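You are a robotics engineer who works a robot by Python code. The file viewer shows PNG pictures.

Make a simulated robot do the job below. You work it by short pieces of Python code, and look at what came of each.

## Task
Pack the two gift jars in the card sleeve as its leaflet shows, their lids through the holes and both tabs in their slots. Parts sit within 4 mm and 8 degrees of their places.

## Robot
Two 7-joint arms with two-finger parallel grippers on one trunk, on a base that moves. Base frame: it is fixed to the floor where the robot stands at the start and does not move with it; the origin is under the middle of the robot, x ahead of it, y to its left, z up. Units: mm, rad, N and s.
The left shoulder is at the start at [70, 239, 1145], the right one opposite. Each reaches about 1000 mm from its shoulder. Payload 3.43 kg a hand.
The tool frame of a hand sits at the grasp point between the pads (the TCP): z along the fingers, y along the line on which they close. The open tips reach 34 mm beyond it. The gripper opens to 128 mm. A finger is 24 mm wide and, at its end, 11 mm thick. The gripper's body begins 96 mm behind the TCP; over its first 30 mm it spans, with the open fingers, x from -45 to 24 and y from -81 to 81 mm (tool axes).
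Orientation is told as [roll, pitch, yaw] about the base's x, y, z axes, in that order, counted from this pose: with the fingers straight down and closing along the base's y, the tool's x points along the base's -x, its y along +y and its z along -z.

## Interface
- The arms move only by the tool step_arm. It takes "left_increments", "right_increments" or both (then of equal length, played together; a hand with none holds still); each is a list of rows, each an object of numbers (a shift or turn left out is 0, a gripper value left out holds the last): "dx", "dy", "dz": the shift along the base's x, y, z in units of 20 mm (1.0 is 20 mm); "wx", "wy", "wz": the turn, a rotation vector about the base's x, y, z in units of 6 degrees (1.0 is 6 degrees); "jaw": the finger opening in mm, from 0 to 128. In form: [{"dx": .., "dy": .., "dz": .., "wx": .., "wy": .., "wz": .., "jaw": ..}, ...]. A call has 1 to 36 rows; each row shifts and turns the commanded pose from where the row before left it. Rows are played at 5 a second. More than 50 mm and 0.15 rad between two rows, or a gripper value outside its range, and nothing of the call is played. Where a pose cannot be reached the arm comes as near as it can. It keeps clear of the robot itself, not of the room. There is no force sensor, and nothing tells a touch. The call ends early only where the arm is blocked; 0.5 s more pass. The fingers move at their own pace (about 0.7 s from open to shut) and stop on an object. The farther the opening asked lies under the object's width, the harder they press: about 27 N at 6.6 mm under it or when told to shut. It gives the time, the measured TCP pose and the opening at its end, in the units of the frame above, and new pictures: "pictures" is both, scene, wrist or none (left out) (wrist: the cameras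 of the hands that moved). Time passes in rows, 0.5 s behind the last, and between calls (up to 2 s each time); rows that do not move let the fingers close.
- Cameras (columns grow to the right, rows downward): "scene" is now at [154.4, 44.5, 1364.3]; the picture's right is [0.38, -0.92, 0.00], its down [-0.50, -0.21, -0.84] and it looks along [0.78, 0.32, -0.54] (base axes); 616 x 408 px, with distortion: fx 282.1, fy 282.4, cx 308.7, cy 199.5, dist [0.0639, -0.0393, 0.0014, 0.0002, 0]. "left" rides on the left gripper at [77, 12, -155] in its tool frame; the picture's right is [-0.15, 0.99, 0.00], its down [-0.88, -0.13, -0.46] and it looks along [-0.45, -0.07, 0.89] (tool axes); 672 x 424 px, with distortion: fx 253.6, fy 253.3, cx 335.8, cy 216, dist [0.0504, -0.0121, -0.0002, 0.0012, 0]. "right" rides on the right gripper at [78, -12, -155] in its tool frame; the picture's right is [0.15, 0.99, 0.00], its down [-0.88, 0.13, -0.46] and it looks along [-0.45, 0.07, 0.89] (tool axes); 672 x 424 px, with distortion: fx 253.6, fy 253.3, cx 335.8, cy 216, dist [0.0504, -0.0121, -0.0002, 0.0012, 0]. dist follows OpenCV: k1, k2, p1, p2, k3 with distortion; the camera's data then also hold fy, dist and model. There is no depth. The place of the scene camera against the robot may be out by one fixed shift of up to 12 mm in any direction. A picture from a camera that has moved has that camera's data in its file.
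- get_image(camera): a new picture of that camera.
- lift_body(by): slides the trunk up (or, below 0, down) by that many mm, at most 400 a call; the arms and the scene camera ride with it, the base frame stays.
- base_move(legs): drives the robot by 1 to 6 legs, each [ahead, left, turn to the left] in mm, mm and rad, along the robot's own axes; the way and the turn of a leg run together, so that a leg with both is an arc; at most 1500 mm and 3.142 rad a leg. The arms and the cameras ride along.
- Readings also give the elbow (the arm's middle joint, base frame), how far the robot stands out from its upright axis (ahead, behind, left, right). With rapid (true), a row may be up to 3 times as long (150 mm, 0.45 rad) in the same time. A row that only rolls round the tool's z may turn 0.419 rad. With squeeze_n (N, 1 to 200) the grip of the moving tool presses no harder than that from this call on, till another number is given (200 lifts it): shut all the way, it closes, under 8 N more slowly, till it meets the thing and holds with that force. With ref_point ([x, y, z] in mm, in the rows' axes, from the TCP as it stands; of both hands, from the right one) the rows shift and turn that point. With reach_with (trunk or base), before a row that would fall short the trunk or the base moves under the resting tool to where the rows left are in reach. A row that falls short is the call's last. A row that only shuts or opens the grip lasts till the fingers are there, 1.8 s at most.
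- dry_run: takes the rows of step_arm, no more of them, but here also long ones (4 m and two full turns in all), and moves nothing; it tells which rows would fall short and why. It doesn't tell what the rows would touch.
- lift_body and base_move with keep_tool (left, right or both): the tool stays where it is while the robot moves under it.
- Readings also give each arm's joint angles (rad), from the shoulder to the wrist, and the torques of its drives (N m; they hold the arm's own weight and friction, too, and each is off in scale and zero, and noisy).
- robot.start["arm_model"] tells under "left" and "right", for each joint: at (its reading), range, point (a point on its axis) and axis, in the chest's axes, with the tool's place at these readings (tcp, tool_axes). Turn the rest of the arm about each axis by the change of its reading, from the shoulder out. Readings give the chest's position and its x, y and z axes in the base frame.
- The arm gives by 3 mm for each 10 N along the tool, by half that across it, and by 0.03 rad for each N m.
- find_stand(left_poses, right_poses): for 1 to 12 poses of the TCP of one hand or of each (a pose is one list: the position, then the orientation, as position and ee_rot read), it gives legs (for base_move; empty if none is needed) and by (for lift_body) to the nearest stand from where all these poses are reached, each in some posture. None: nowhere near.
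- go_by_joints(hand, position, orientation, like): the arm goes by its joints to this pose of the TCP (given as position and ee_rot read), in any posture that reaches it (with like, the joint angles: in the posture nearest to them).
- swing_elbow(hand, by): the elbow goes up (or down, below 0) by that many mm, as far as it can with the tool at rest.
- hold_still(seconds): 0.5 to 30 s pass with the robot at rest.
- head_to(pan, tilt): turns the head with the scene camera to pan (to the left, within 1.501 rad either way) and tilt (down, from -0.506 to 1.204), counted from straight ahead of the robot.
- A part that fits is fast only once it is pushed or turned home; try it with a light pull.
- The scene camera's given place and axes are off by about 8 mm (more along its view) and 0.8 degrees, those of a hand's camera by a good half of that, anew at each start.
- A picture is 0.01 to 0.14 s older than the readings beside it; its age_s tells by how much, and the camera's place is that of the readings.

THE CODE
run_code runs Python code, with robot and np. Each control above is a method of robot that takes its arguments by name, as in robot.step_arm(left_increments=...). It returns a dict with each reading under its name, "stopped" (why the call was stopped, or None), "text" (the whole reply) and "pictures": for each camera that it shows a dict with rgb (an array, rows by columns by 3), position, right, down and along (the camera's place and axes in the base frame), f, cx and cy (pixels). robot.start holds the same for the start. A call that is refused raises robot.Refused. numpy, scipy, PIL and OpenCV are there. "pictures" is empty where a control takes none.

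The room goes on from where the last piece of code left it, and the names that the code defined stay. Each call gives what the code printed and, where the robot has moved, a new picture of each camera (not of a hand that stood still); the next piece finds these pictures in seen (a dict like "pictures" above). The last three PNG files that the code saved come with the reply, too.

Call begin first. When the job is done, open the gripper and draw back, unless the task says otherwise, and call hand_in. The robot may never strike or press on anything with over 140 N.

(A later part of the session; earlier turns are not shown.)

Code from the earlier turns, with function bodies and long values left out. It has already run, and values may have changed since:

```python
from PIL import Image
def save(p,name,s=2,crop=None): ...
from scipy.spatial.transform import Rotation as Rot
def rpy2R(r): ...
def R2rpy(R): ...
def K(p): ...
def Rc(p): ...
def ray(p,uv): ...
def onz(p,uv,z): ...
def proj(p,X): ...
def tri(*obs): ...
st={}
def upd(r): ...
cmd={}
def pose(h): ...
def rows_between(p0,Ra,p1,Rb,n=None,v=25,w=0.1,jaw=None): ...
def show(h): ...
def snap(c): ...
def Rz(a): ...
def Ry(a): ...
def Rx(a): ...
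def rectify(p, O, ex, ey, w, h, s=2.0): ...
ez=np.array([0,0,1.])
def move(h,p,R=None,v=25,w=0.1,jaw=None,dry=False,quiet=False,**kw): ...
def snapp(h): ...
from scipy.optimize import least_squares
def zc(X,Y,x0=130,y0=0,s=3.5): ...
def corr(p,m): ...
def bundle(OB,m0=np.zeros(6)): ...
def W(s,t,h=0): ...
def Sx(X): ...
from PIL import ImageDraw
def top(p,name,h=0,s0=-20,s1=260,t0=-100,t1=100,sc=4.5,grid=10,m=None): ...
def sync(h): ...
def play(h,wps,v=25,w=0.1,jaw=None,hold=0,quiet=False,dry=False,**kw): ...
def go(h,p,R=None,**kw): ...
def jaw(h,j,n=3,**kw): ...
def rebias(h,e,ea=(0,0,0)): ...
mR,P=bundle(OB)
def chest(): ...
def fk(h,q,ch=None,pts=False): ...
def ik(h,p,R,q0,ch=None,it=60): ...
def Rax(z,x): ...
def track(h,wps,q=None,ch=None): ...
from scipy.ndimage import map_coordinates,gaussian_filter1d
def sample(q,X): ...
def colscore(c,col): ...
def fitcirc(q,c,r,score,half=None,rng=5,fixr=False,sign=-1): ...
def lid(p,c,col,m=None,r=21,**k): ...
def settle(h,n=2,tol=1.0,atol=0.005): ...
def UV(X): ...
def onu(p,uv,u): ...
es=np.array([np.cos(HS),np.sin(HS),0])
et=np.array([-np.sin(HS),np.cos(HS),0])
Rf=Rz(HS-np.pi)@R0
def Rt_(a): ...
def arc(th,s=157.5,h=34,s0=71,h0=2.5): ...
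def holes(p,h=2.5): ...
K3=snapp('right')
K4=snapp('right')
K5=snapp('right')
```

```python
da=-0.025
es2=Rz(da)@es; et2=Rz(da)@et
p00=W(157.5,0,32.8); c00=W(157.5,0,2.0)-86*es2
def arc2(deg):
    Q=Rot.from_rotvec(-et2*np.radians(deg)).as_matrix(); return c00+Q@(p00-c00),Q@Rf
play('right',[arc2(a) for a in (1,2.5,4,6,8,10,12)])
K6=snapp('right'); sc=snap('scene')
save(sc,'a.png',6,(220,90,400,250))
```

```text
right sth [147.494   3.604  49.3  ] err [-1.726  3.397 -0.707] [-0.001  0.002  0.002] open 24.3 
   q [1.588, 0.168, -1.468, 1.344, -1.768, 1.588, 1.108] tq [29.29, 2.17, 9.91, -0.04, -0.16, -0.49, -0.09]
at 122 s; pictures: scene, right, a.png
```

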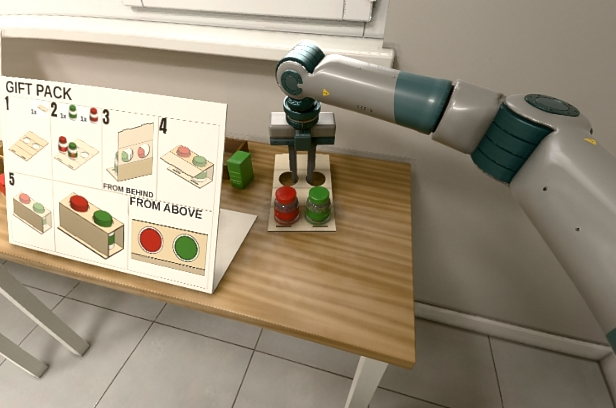

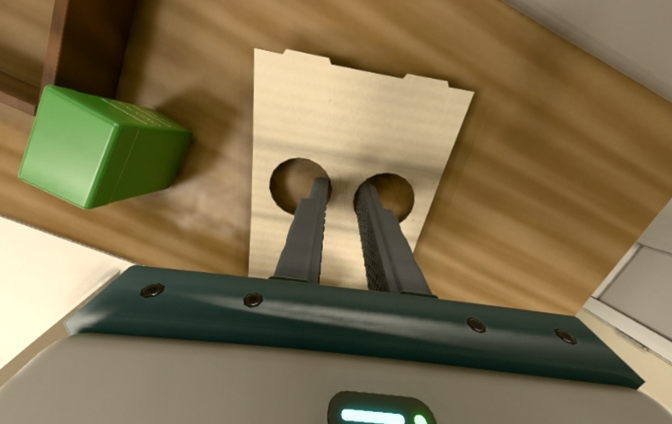

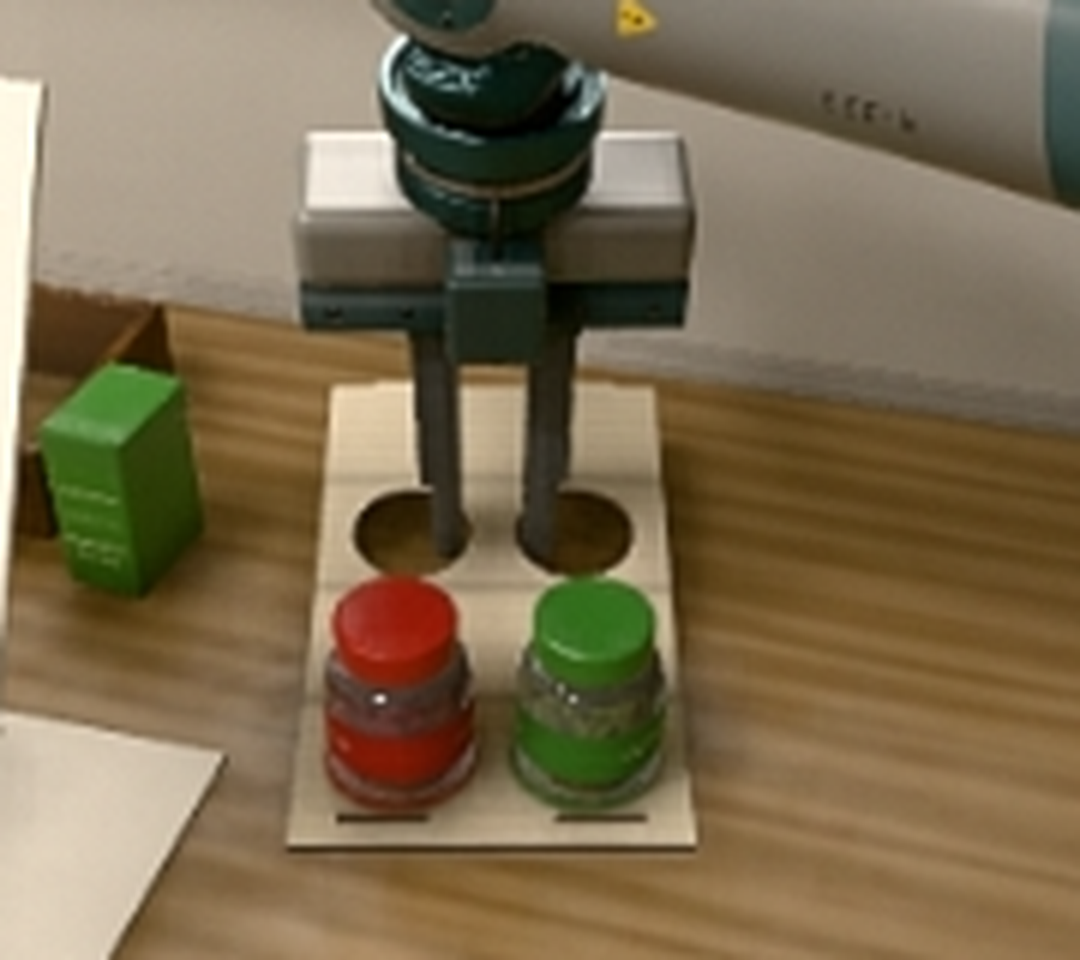

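```python
play('right',[arc2(a) for a in np.arange(14,40.1,2)])
K7=snapp('right'); sc=snap('scene')
save(sc,'a.png',6,(220,90,400,250))
```

```text
right sth [116.21    3.254  80.6  ] err [-1.385  2.256 -0.274] [-0.003 -0.     0.003] open 24.2 
   q [1.621, 0.274, -1.559, 1.847, -2.217, 1.559, 1.515] tq [25.28, 2.3, 10.44, -0.35, -0.61, -0.38, -0.09]
at 126 s; pictures: scene, right, a.png
```

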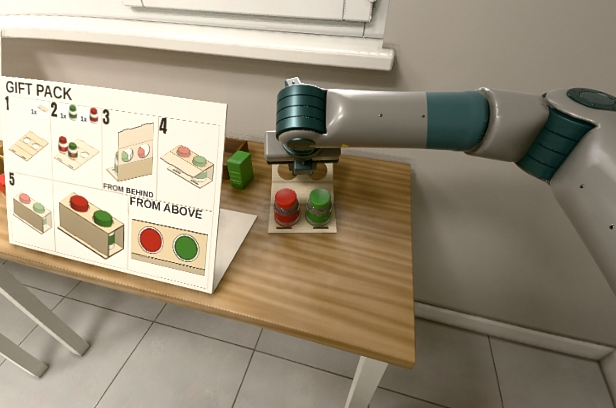

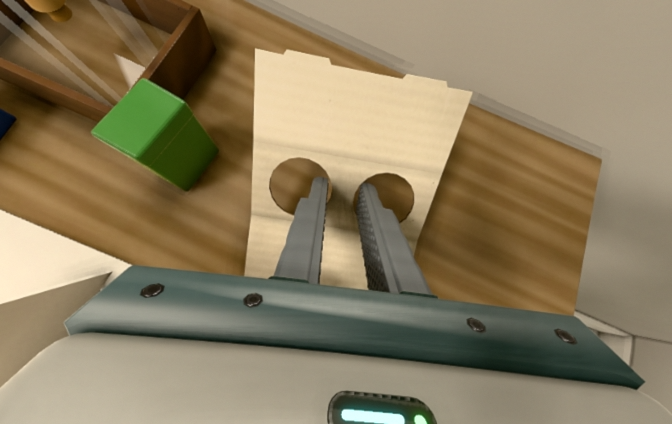

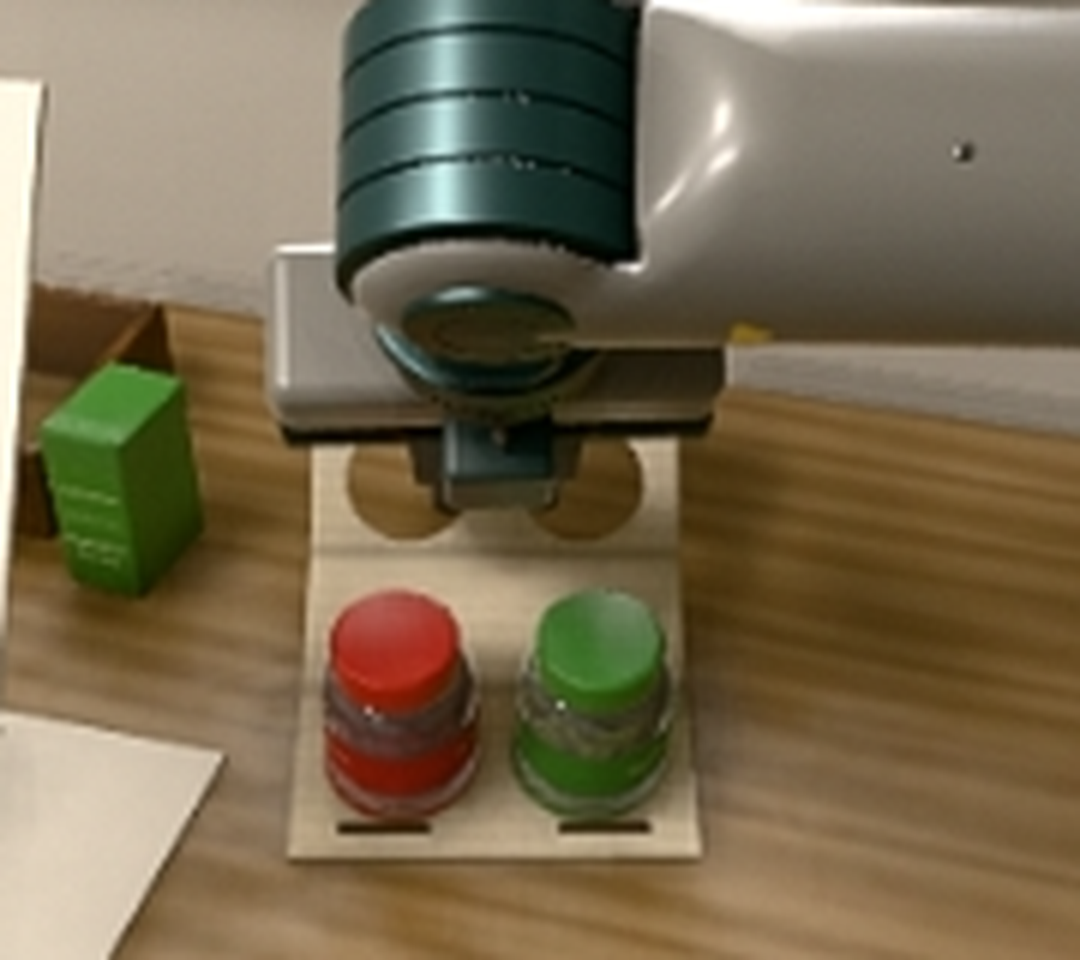

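```python
L2=57.0; LH=29.0
def hp(f2,f3,ds=0,dh=0):
    """hand pose for wall angle f2, held panel angle f3"""
    f2,f3r=np.radians(f2),np.radians(f3)
    Q=Rot.from_rotvec(-et2*f3r).as_matrix()
    c2=c00+ds*es2+dh*ez+L2*(np.cos(f2)*es2+np.sin(f2)*ez)
    return c2+Q@(p00-(c00+L2*es2)),Q@Rf
print(hp(40,40)[0]-arc2(40)[0])
play('right',[hp(40-6*f,40+14*f,-3*f) for f in np.linspace(0,1,11)[1:]])
K8=snapp('right'); sc8=snap('scene')
save(sc8,'a.png',6,(220,90,400,250))
```

```text
[0. 0. 0.]
right sth [106.398   5.179  74.1  ] err [-1.501  3.938 -1.339] [-0.006  0.003  0.004] open 24.3 
   q [1.597, 0.276, -1.66, 1.991, -2.513, 1.609, 1.679] tq [23.77, 1.17, 9.66, 0.18, -0.99, -0.38, 0.02]
at 128 s; pictures: scene, right, a.png
```

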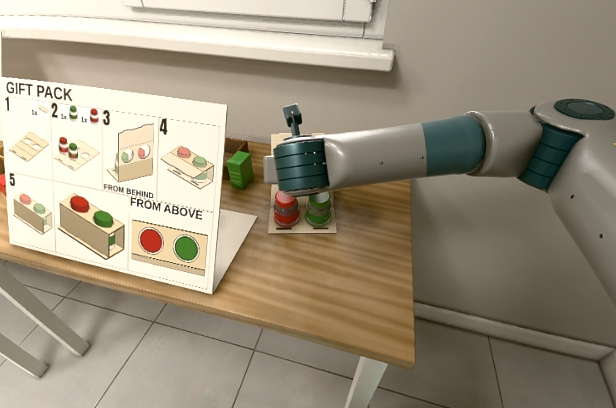

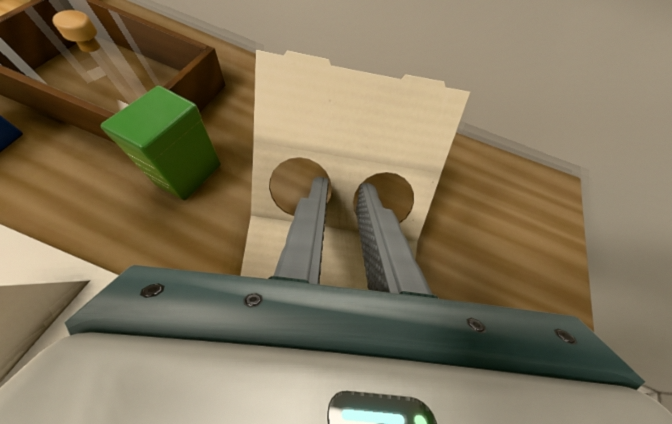

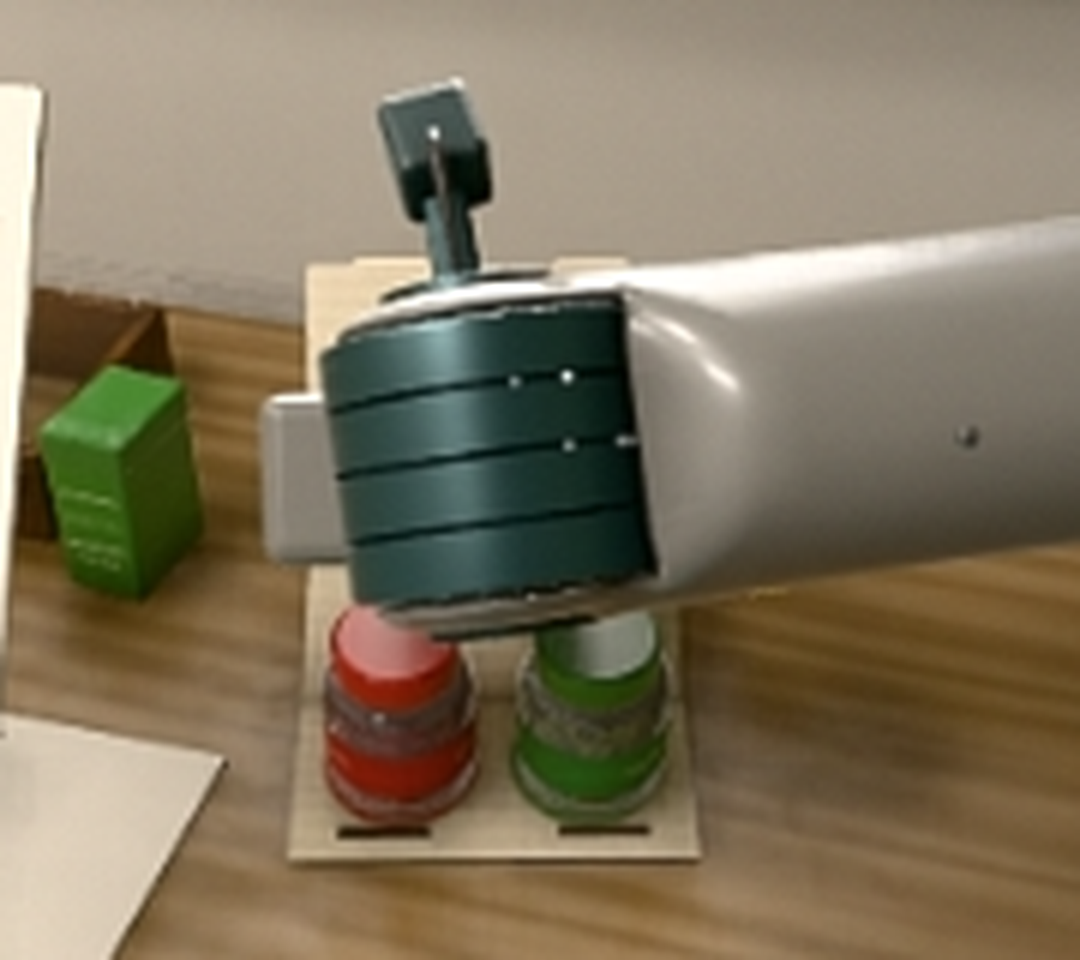

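```python
HW=70.4
LEN=[70.8,57.2,58.5,55.5]
def panels(x):
    """x: s,t,h of crease1 centre (top face), yaw, beta(base rise), f2,f3,f4 in deg, [roll]. returns list of (origin,dir,side,normal)"""
    s,t,h,yaw,b,f2,f3,f4=x[:8]; ro=x[8] if len(x)>8 else 0
    Q=Rz(np.radians(yaw))@Rot.from_rotvec(es*np.radians(ro)).as_matrix(); e1=Q@es; e2=Q@et; e3=Q@ez
    def d(a): a=np.radians(a); return np.cos(a)*e1+np.sin(a)*e3, -np.sin(a)*e1+np.cos(a)*e3
    c=W(s,t,h); out=[(c-LEN[0]*d(b)[0],d(b)[0],e2,d(b)[1])]
    for f,L in zip((f2,f3,f4),LEN[1:]):
        out.append((c,d(f)[0],e2,d(f)[1])); c=c+L*d(f)[0]
    return out
def circ(a,b,r): an=np.linspace(0,2*np.pi,41); return np.c_[a+r*np.cos(an),b+r*np.sin(an)]
def rect(a0,a1,b0,b1): return np.array([[a0,b0],[a1,b0],[a1,b1],[a0,b1],[a0,b0]])
SH=[[rect(0,LEN[0],-HW,HW),rect(9.5,14,22.3,53.7),rect(9.5,14,-22.3,-53.7)],[rect(0,LEN[1],-HW,HW)],[rect(0,LEN[2],-HW,HW),circ(29.3,33.2,24.1),circ(29.3,-33.2,24.1)],
    [np.array([[0,-HW],[LEN[3],-HW],[LEN[3],-53],[LEN[3]+3.1,-51.5],[LEN[3]+3.1,-25],[LEN[3],-23.3],[LEN[3],23.3],[LEN[3]+3.1,25],[LEN[3]+3.1,51.5],[LEN[3],53],[LEN[3],HW],[0,HW],[0,-HW]])]]
def PP(pn,a,b,n=0): return pn[0]+np.multiply.outer(a,pn[1])+np.multiply.outer(b,pn[2])+n*pn[3]
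def overlay(q,x,name,crop,s,jars=True,extra=()):
    a=q['rgb'][crop[1]:crop[3],crop[0]:crop[2]]
    im=Image.fromarray(a).resize((int(a.shape[1]*s),int(a.shape[0]*s)),Image.BICUBIC); d=ImageDraw.Draw(im,'RGBA')
    def line(X,c):
        X=np.concatenate([np.linspace(X[i],X[i+1],6) for i in range(len(X)-1)])
        if (((X-q['position'])@q['along'])<10).any(): return
        uv=(proj(q,X)-crop[:2]+.5)*s; d.line([tuple(u) for u in uv],fill=c)
    if x is not None:
        pn=panels(x)
        for p_,sh in zip(pn,SH):
            for poly in sh: line(PP(p_,poly[:,0],poly[:,1]),(0,0,255,170))
        if jars:
            for t in (33.2,-33.2):
                for r_,n in ((20.3,69),(26,1)):
                    c=circ(41.5,t,r_); line(PP(pn[0],c[:,0],c[:,1],n),(0,255,255,200))
    for X in extra: line(np.array(X),(255,0,255,200))
    im.save(name)
overlay(corr(K5,mR),[68,5.5,2.5,-1.4,0,0,0,0],'a.png',(210,30,510,290),4.5)
overlay(corr(K7,mR),[64,5.5,9,-1.4,6,31,40,40],'b.png',(210,30,510,290),4.5)
overlay(corr(K8,mR),[64,5.5,2.5,-1.4,0,34,54,54],'c.png',(210,30,510,290),4.5)
```

```text
at 128 s; pictures: a.png, b.png, c.png
```

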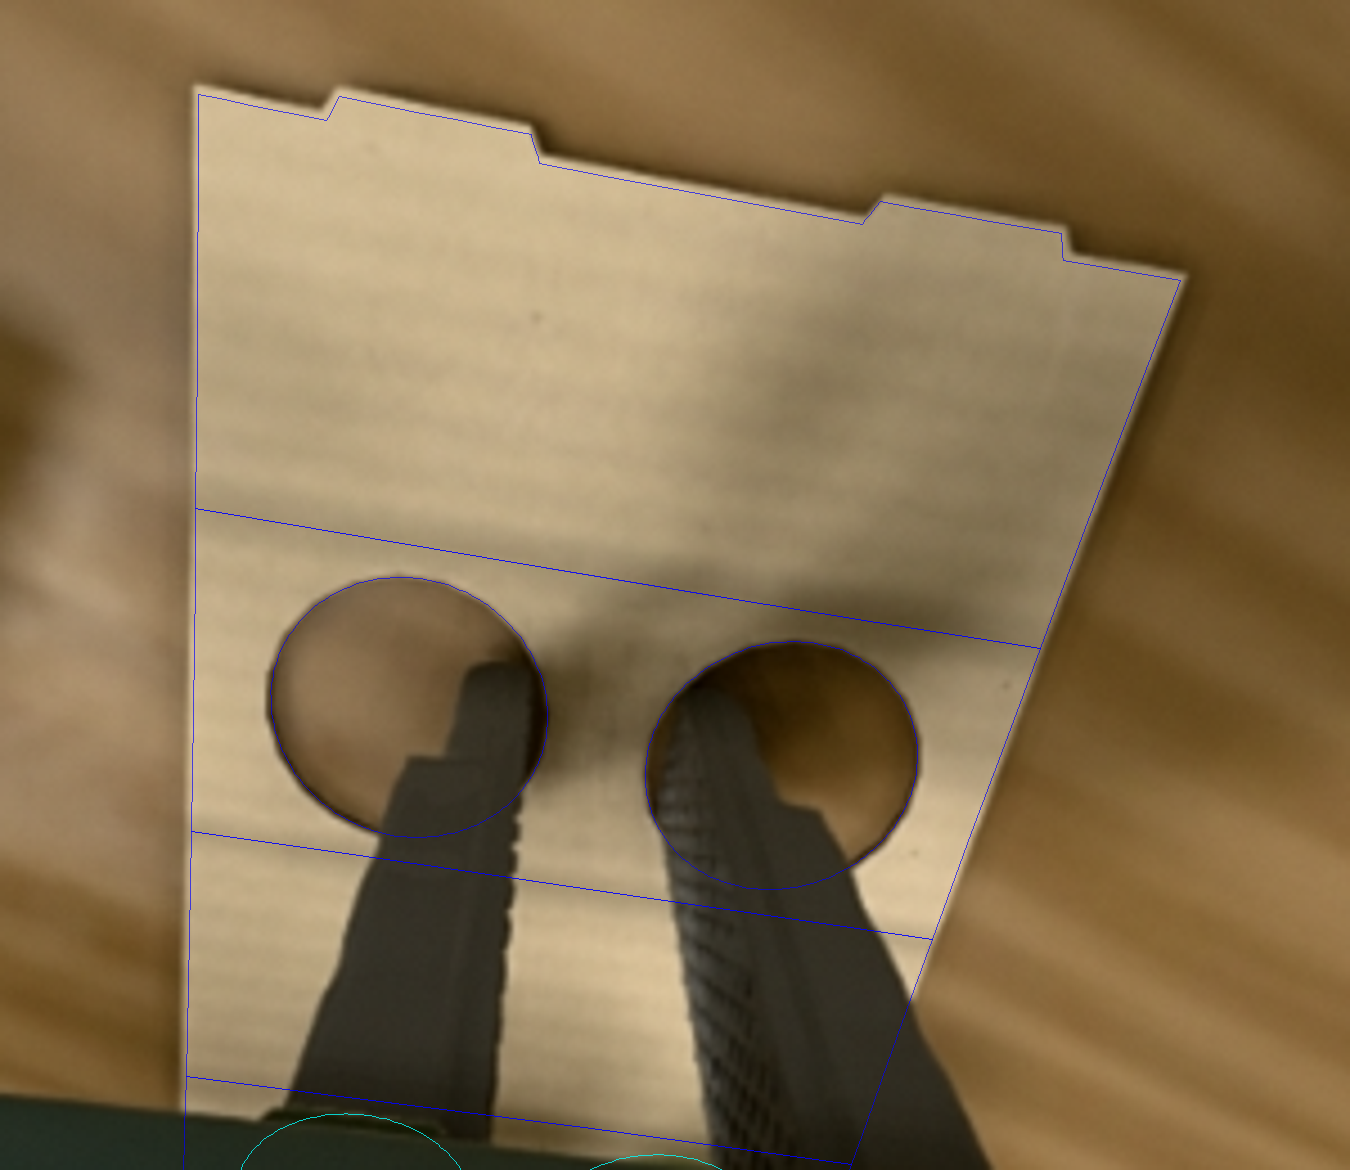

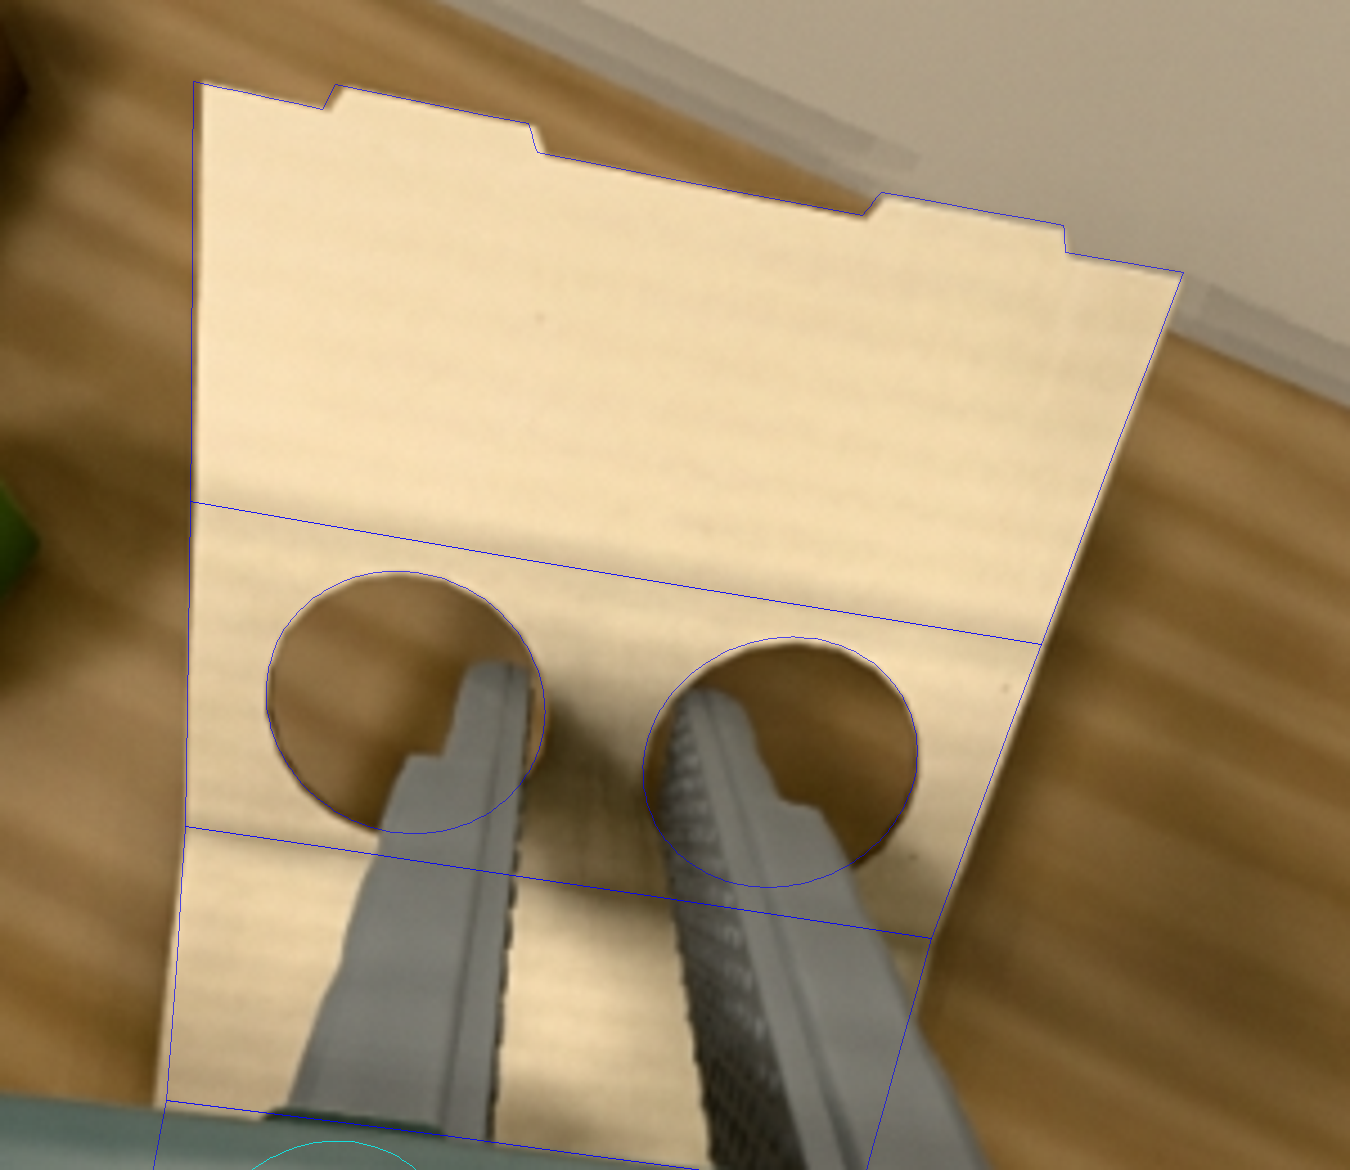

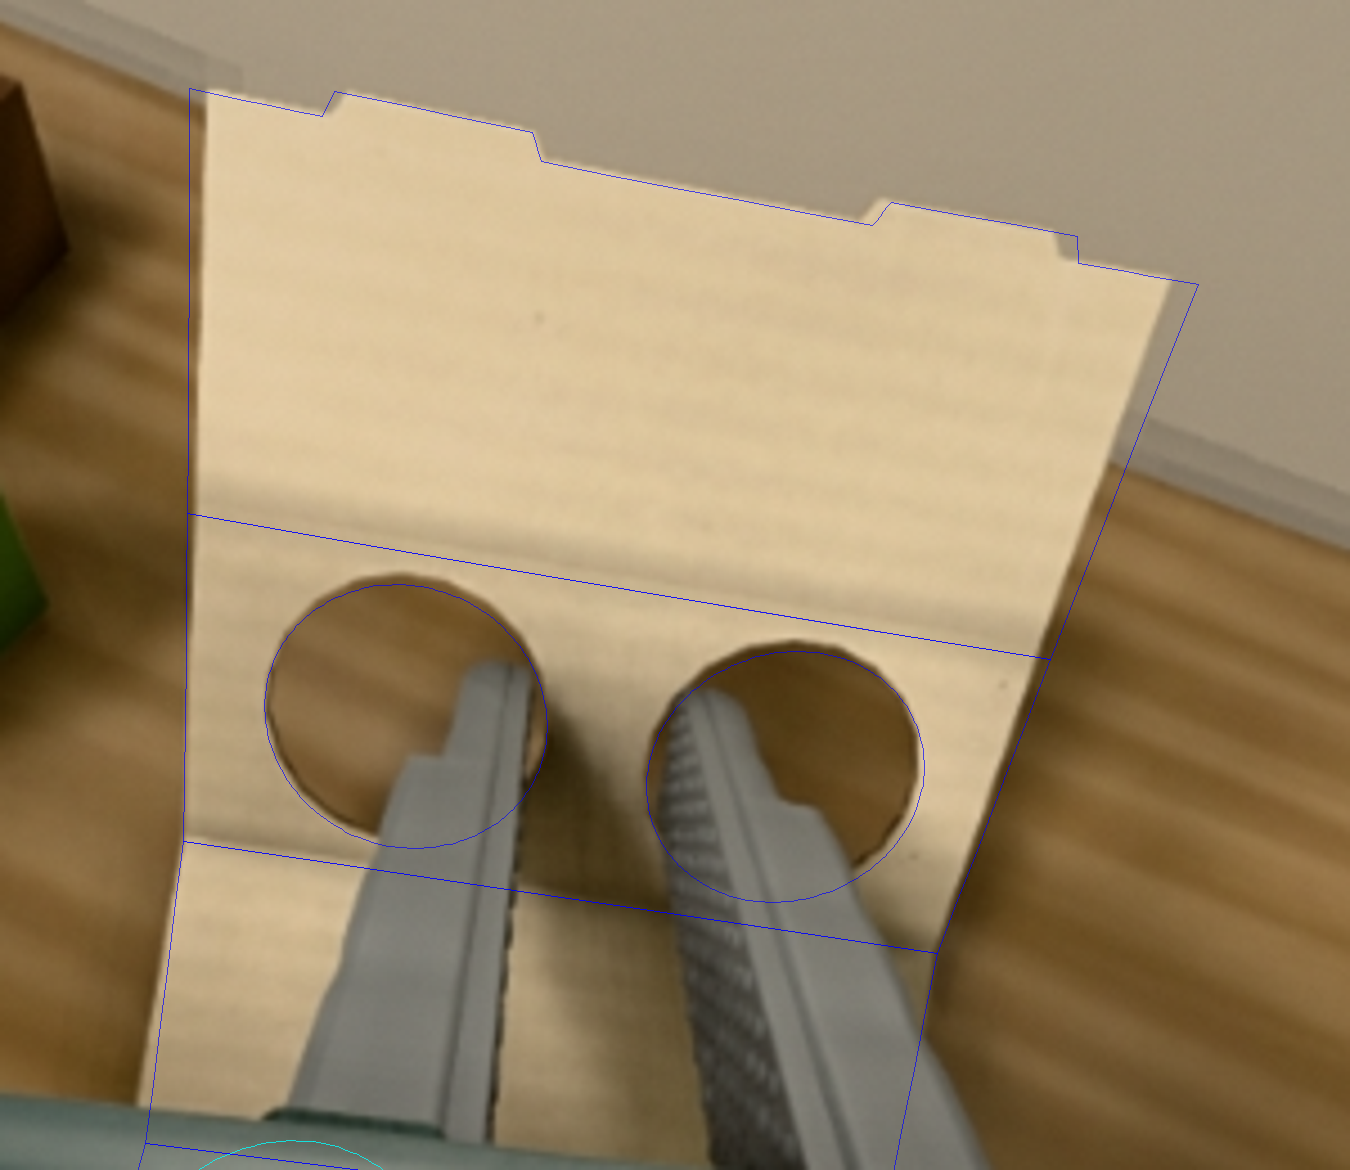

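```python
def seg(k,a0,b0,a1,b1,na,nb,n=12):
    return [(k,a0+(a1-a0)*f,b0+(b1-b0)*f,na,nb) for f in np.linspace(0,1,n)]
def cseg(k,a,b,r,a0,a1,n=14,inward=True):
    sg=-1 if inward else 1
    return [(k,a+r*np.cos(u),b+r*np.sin(u),sg*np.cos(u),sg*np.sin(u)) for u in np.radians(np.linspace(a0,a1,n))]
def efit(q,x0,E,sig,rng=(4,2.5,1.5),verbose=True):
    """E: (panel,a,b,normal a,normal b) outward normal, card brighter than outside"""
    x=np.array(x0,float); E=np.array(E); ks=E[:,0].astype(int)
    def pts(x,d=0):
        pn=panels(x); return np.array([PP(pn[k],e[1]+d*e[3],e[2]+d*e[4]) for k,e in zip(ks,E)])
    g=q['rgb'].astype(float).mean(-1)
    for R_ in rng:
        uv=proj(q,pts(x)); tn=proj(q,np.array([PP(panels(x)[k],e[1]-e[4],e[2]+e[3]) for k,e in zip(ks,E)]))-uv
        nn=np.c_[tn[:,1],-tn[:,0]]; nn/=np.linalg.norm(nn,axis=1)[:,None]
        nn*=np.sign(((proj(q,pts(x,1))-uv)*nn).sum(1))[:,None]
        o=np.arange(-R_-1,R_+1.01,0.1); S=uv[:,None]+o[None,:,None]*nn[:,None]
        pr=map_coordinates(g,[S[...,1],S[...,0]],order=1); d=-gaussian_filter1d(pr,4,axis=1,order=1)[:,10:-10]
        k=d.argmax(1); ok=d.max(1)>0.6; tg=uv+o[10:-10][k][:,None]*nn
        f=lambda x:np.r_[(((proj(q,pts(x))-tg)*nn).sum(1)/0.25)[ok],(x-x0)/sig]
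        s=least_squares(f,x,loss='soft_l1'); x=s.x
    sd=np.sqrt(np.diag(np.linalg.inv(s.jac.T@s.jac)))
    if verbose: print('x',x.round(1),'sd',sd.round(1),'n',ok.sum(),'med',np.median(np.abs(s.fun[:ok.sum()]))*.25)
    return x
Ehold=seg(3,3,HW,53,HW,0,1)+seg(3,3,-HW,53,-HW,0,-1)+seg(3,55.5,-20,55.5,20,1,0)+seg(3,55.5,56,55.5,68,1,0,4)+seg(3,55.5,-56,55.5,-68,1,0,4)+seg(2,3,HW,55,HW,0,1)+seg(2,3,-HW,55,-HW,0,-1)+seg(1,15,HW,55,HW,0,1)+seg(1,47,-HW,55,-HW,0,-1,4)+cseg(2,29.3,33.2,24.1,-40,130)+cseg(2,29.3,-33.2,24.1,-110,40)
sig=np.array([20,20,20,5,0.01,20,20,20,2])
x5=efit(corr(K5,mR),[68,5.5,2.5,-1.4,0,0,0,0,0],Ehold,sig)
x6=efit(corr(K6,mR),[68,5.5,2.5,-1.4,0,12,12,12,0],Ehold,sig)
x7=efit(corr(K7,mR),[64,5.5,9,-1.4,6,31,40,40,0],Ehold,sig)
x8=efit(corr(K8,mR),[64,5.5,2.5,-1.4,0,33,51,51,0],Ehold,sig,rng=(5,3,1.5))
```

```text
x [68.9  5.8  4.5 -1.5 -0.   0.3 -0.2 -0.1  0.2] sd [0.  0.1 0.7 0.  0.  0.7 0.3 0.3 0.2] n 112 med 0.10359608246029867
x [67.2  4.3  6.2 -1.8 -0.   8.1 11.7 11.8  0.5] sd [0.1 0.1 0.7 0.1 0.  0.8 0.3 0.3 0.2] n 112 med 0.1138853314424453
x [59.3  5.6 16.7 -1.5  6.  23.6 38.7 38.5  0.4] sd [0.3 0.2 0.8 0.2 0.  0.9 0.3 0.3 0.2] n 112 med 0.19582766390516404
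x [60.3  5.7 11.6 -1.1 -0.  23.9 50.6 50.1  0.3] sd [0.4 0.2 0.9 0.2 0.  1.  0.3 0.3 0.2] n 112 med 0.20041145935269433
at 128 s; pictures: none, as the robot has not moved
```

```python
r=upd(robot.step_arm(right_increments=[dict(dx=0.)]*3,squeeze_n=16)); print(st['right_opening'])
a=np.array([34,54,-3,0.]); b=np.array([33,58,-7.6,0.]); c=np.array([38,64,-7.6,0.])
play('right',[hp(*(a+(b-a)*f)) for f in np.linspace(0,1,6)[1:]]+[hp(*(b+(c-b)*f)) for f in np.linspace(0,1,6)[1:]])
K9=snapp('right'); sc9=snap('scene')
x9=efit(corr(K9,mR),[59,5.5,7,-1.4,0,33,60,60,0],Ehold,sig,rng=(6,4,2,1.5))
overlay(corr(K9,mR),x9,'b.png',(210,30,510,290),4.5)
save(sc9,'a.png',6,(220,90,400,250))
```

```text
24.0
right sth [94.298  4.991 75.4  ] err [ 0.431  3.4   -1.26 ] [-0.002  0.001  0.006] open 24.1 
   q [1.607, 0.26, -1.766, 2.086, -2.714, 1.686, 1.805] tq [24.19, 2.88, 9.4, -0.13, -1.18, -0.24, -0.01]
x [55.8  5.7 10.8 -1.5  0.  27.9 60.2 59.8  0.2] sd [0.5 0.2 0.8 0.2 0.  1.  0.3 0.3 0.1] n 112 med 0.19998983894479666
at 132 s; pictures: scene, right, b.png, a.png
```

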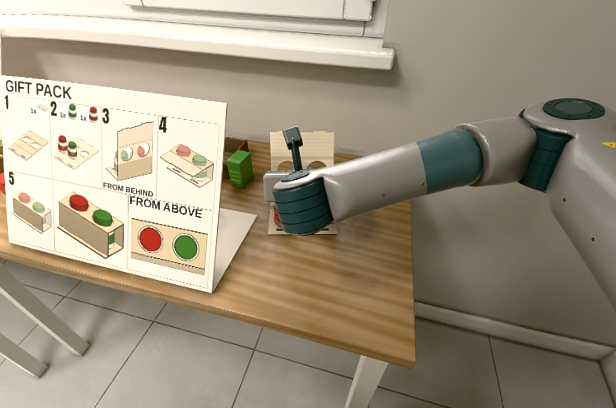

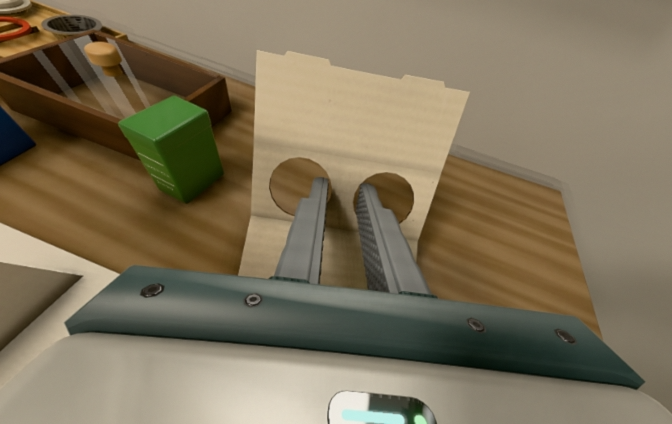

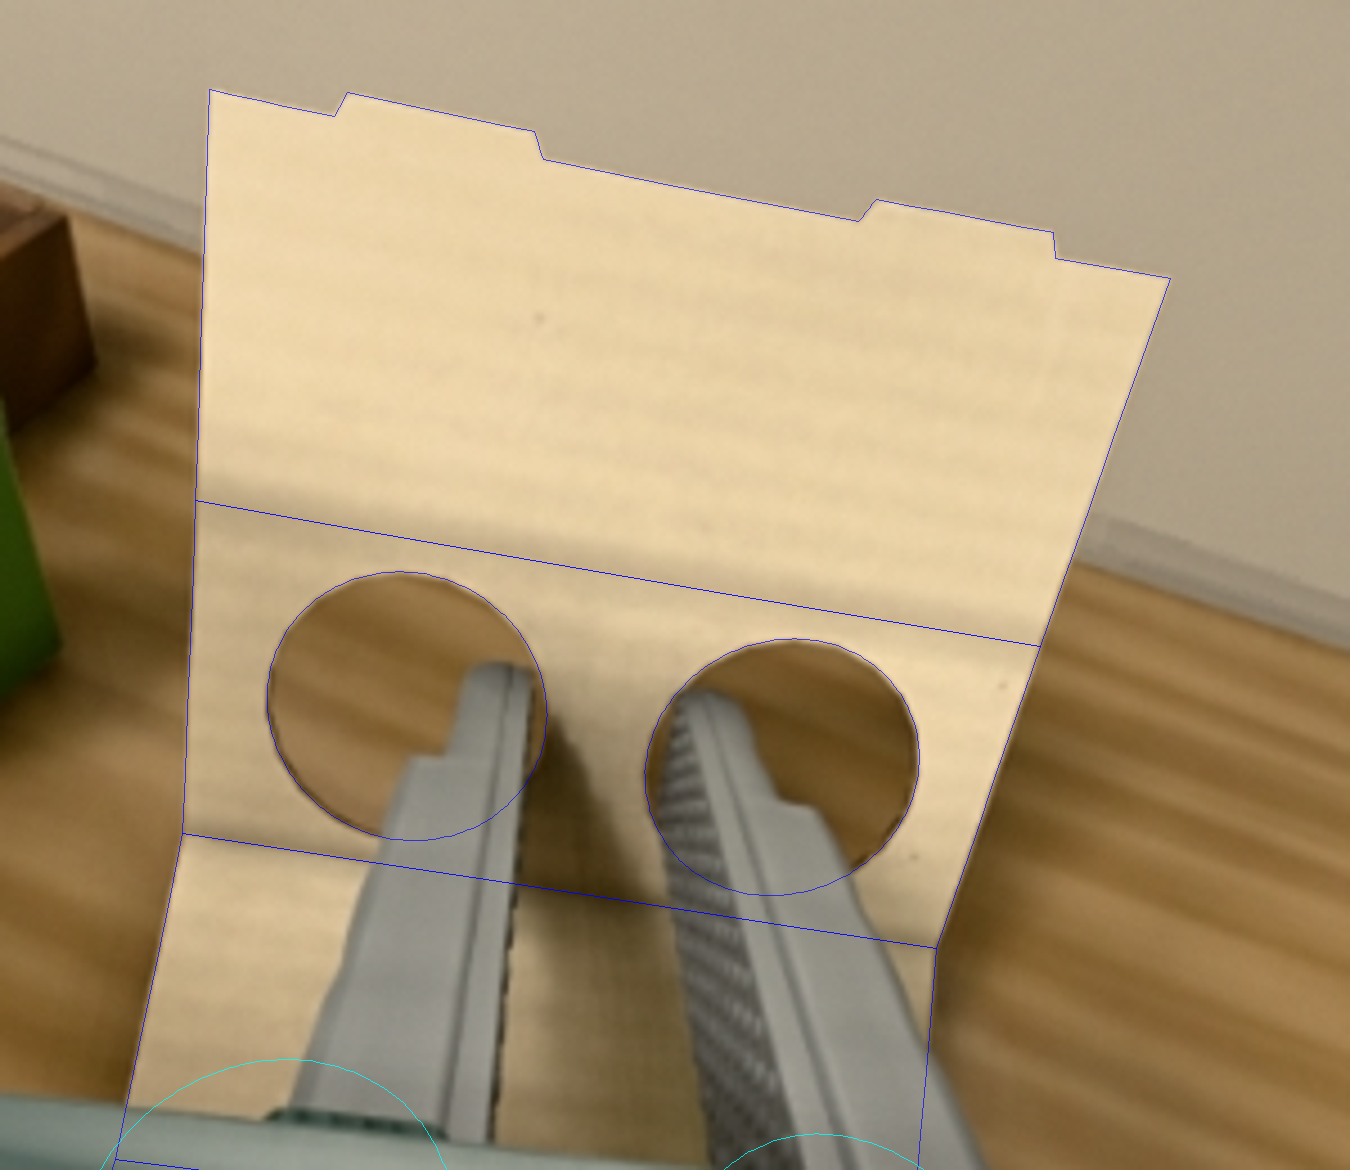

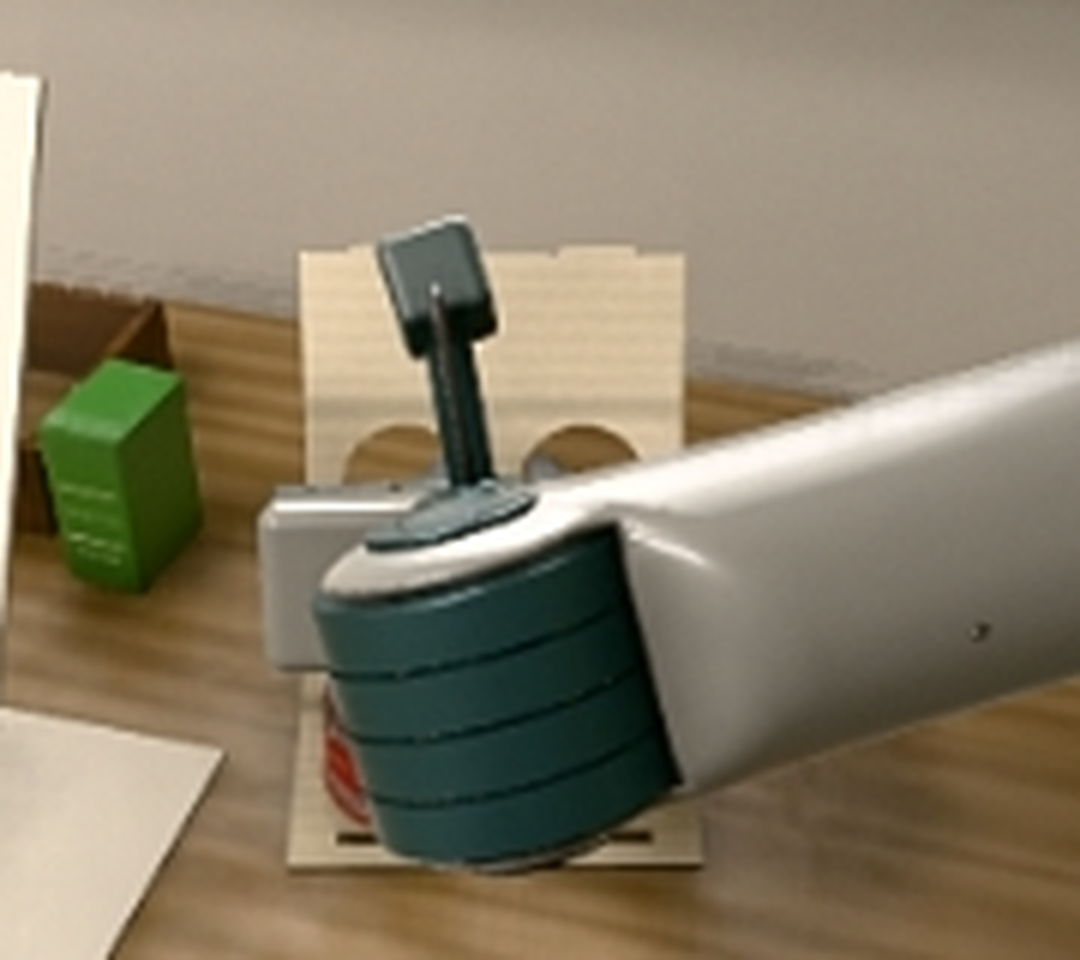

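```python
def hpath(ks,n=6):
    out=[]
    for a,b in zip(ks[:-1],ks[1:]):
        a=np.array(a,float);b=np.array(b,float)
        out+=[hp(*(a+(b-a)*f)) for f in np.linspace(0,1,n+1)[1:]]
    return out
play('right',hpath([[38,64,-7.6,0],[22,58,-12.5,0]],8))
K10=snapp('right')
x10=efit(corr(K10,mR),[56,5.5,5,-1.4,0,20,54,54,0],Ehold,sig,rng=(6,4,2,1.5))
play('right',hpath([[22,58,-12.5,0],[7,50,-12.8,0]],8))
K11=snapp('right'); sc11=snap('scene')
x11=efit(corr(K11,mR),[56,5.5,4,-1.4,0,5,46,46,0],Ehold,sig,rng=(6,4,2,1.5))
overlay(corr(K11,mR),x11,'b.png',(210,30,510,290),4.5)
save(sc11,'a.png',6,(220,90,400,250))
```

```text
right sth [100.068   4.396  64.5  ] err [-1.047  2.986  0.233] [ 0.002 -0.005  0.008] open 24.1 
   q [1.613, 0.267, -1.742, 2.039, -2.608, 1.625, 1.77] tq [23.6, 2.43, 9.89, -0.5, -0.98, -0.28, -0.07]
x [54.3  6.9  5.  -1.5 -0.  21.1 54.7 54.5  0.3] sd [0.4 0.2 0.9 0.2 0.  0.9 0.3 0.4 0.1] n 112 med 0.1894105583766787
right sth [109.251   3.569  49.5  ] err [-1.086  2.39  -1.46 ] [ 0.002 -0.006  0.006] open 24.1 
   q [1.604, 0.274, -1.696, 1.96, -2.463, 1.555, 1.688] tq [23.28, 1.01, 9.38, -0.32, -0.64, -0.74, -0.03]
x [54.3  4.9  2.7 -1.7 -0.   8.7 46.8 46.5  0.1] sd [0.2 0.2 1.  0.2 0.  1.  0.3 0.3 0.2] n 112 med 0.19493799385234684
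at 136 s; pictures: scene, right, b.png, a.png
```

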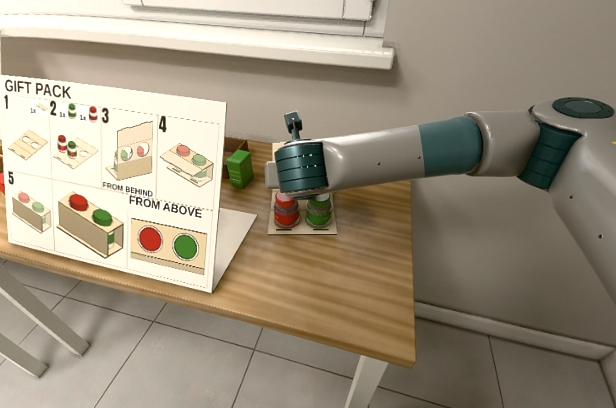

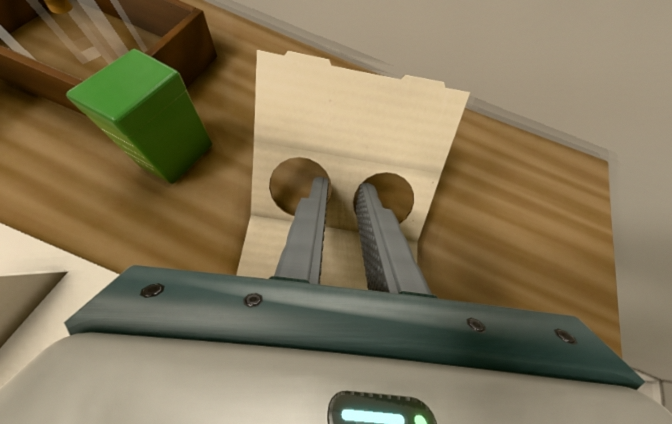

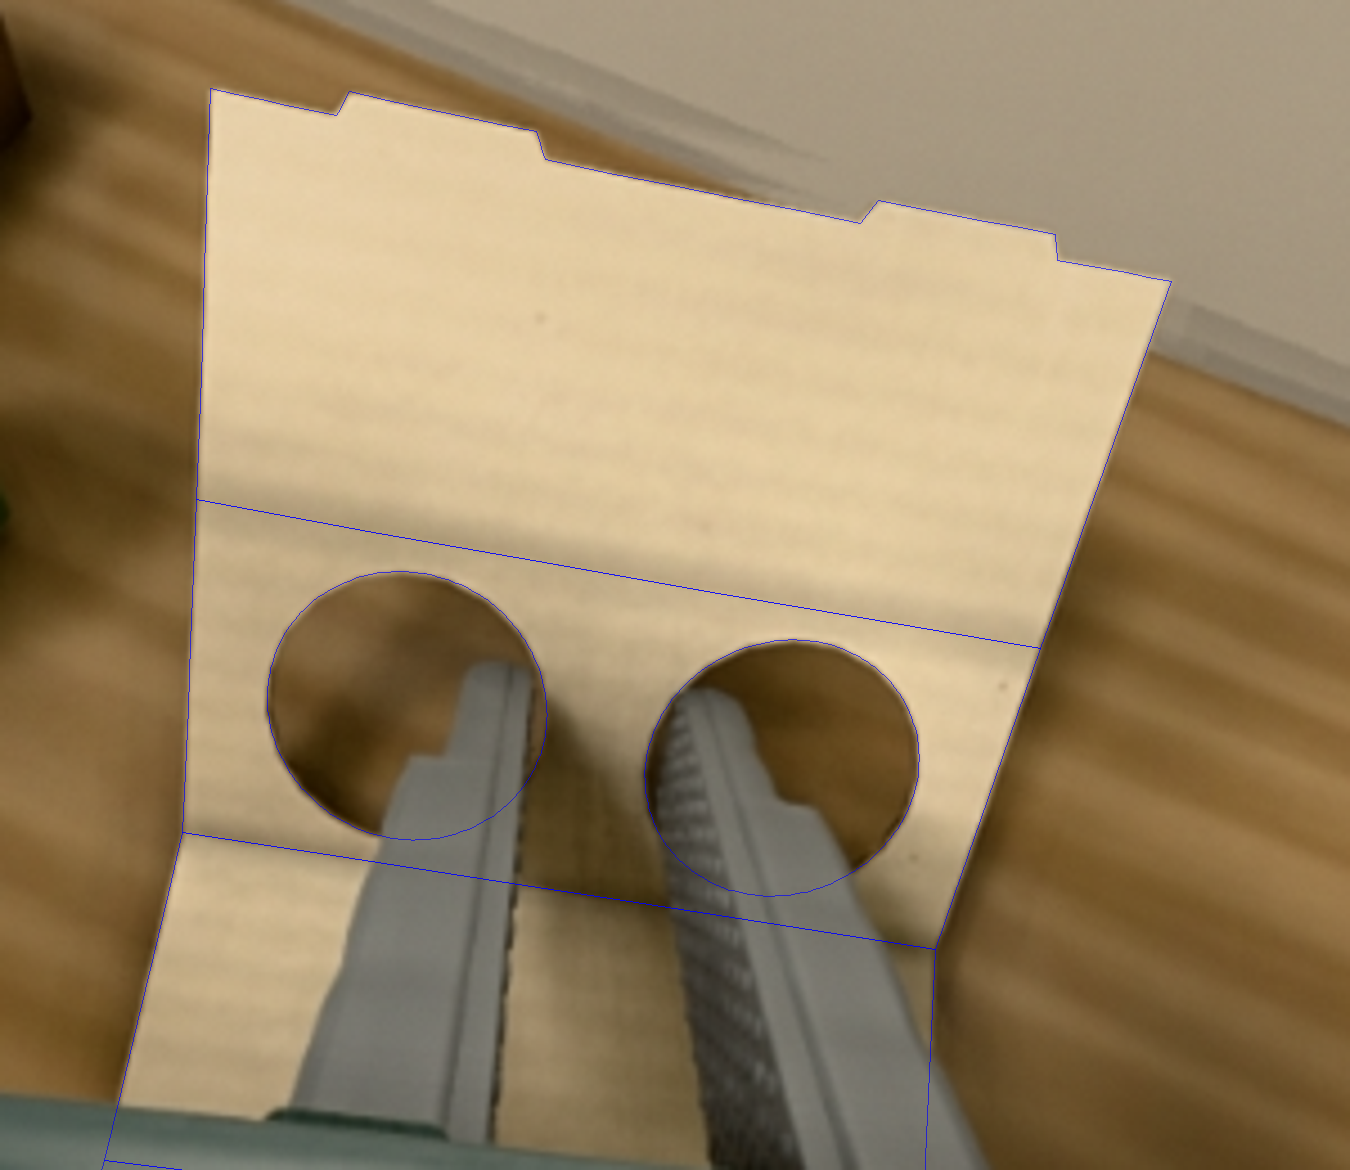

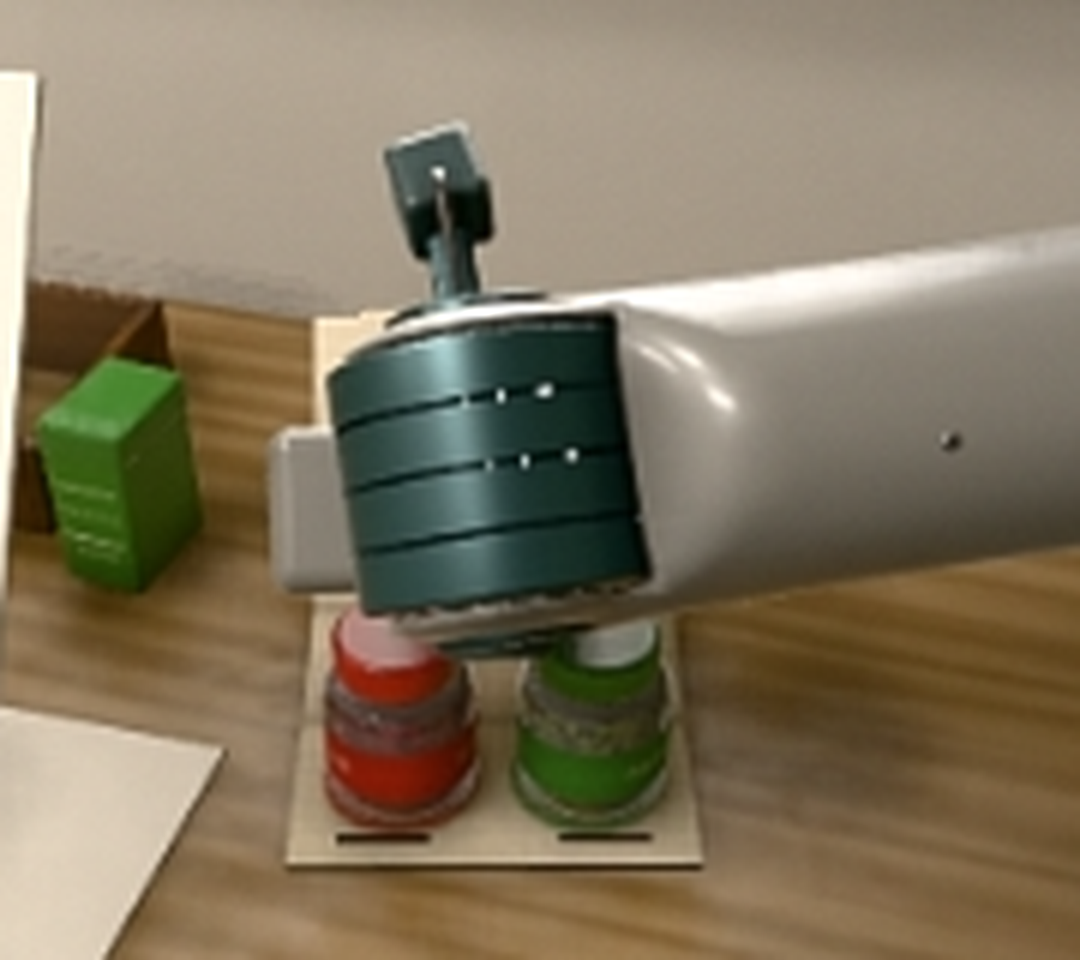

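```python
play('right',hpath([[7,50,-12.8,0],[6,33,-12.8,0]],8))
K12=snapp('right')
x12=efit(corr(K12,mR),[54,5.5,4,-1.4,0,6,30,30,0],Ehold,sig,rng=(6,4,2,1.5))
jaw('right',42,n=5)
K13=snapp('right')
p,R=cmd['right']; go('right',p-R[:,2]*25,R,v=8)
K14=snapp('right'); sc14=snap('scene')
save(K13,'b.png',4,(210,30,510,290))
save(sc14,'a.png',6,(220,90,400,250))
```

```text
right sth [122.995   3.495  48.2  ] err [ 0.05   2.631 -1.384] [ 0.002 -0.002  0.005] open 24.1 
   q [1.637, 0.264, -1.607, 1.758, -2.093, 1.484, 1.47] tq [25.31, 1.93, 9.99, -0.48, -0.42, -0.54, -0.1]
x [55.8  5.9  4.7 -1.7  0.   5.8 29.7 29.4  0.4] sd [0.1 0.2 0.9 0.1 0.  0.9 0.3 0.3 0.2] n 112 med 0.19461424522727377
opening 41.8
right sth [108.961   3.694  69.2  ] err [-0.373  2.49  -1.35 ] [-0.    -0.003  0.003] open 41.8 
   q [1.665, 0.267, -1.583, 1.794, -2.059, 1.52, 1.485] tq [25.89, 1.64, 10.27, -1.04, -0.56, -0.45, -0.13]
at 140 s; pictures: scene, right, b.png, a.png
```

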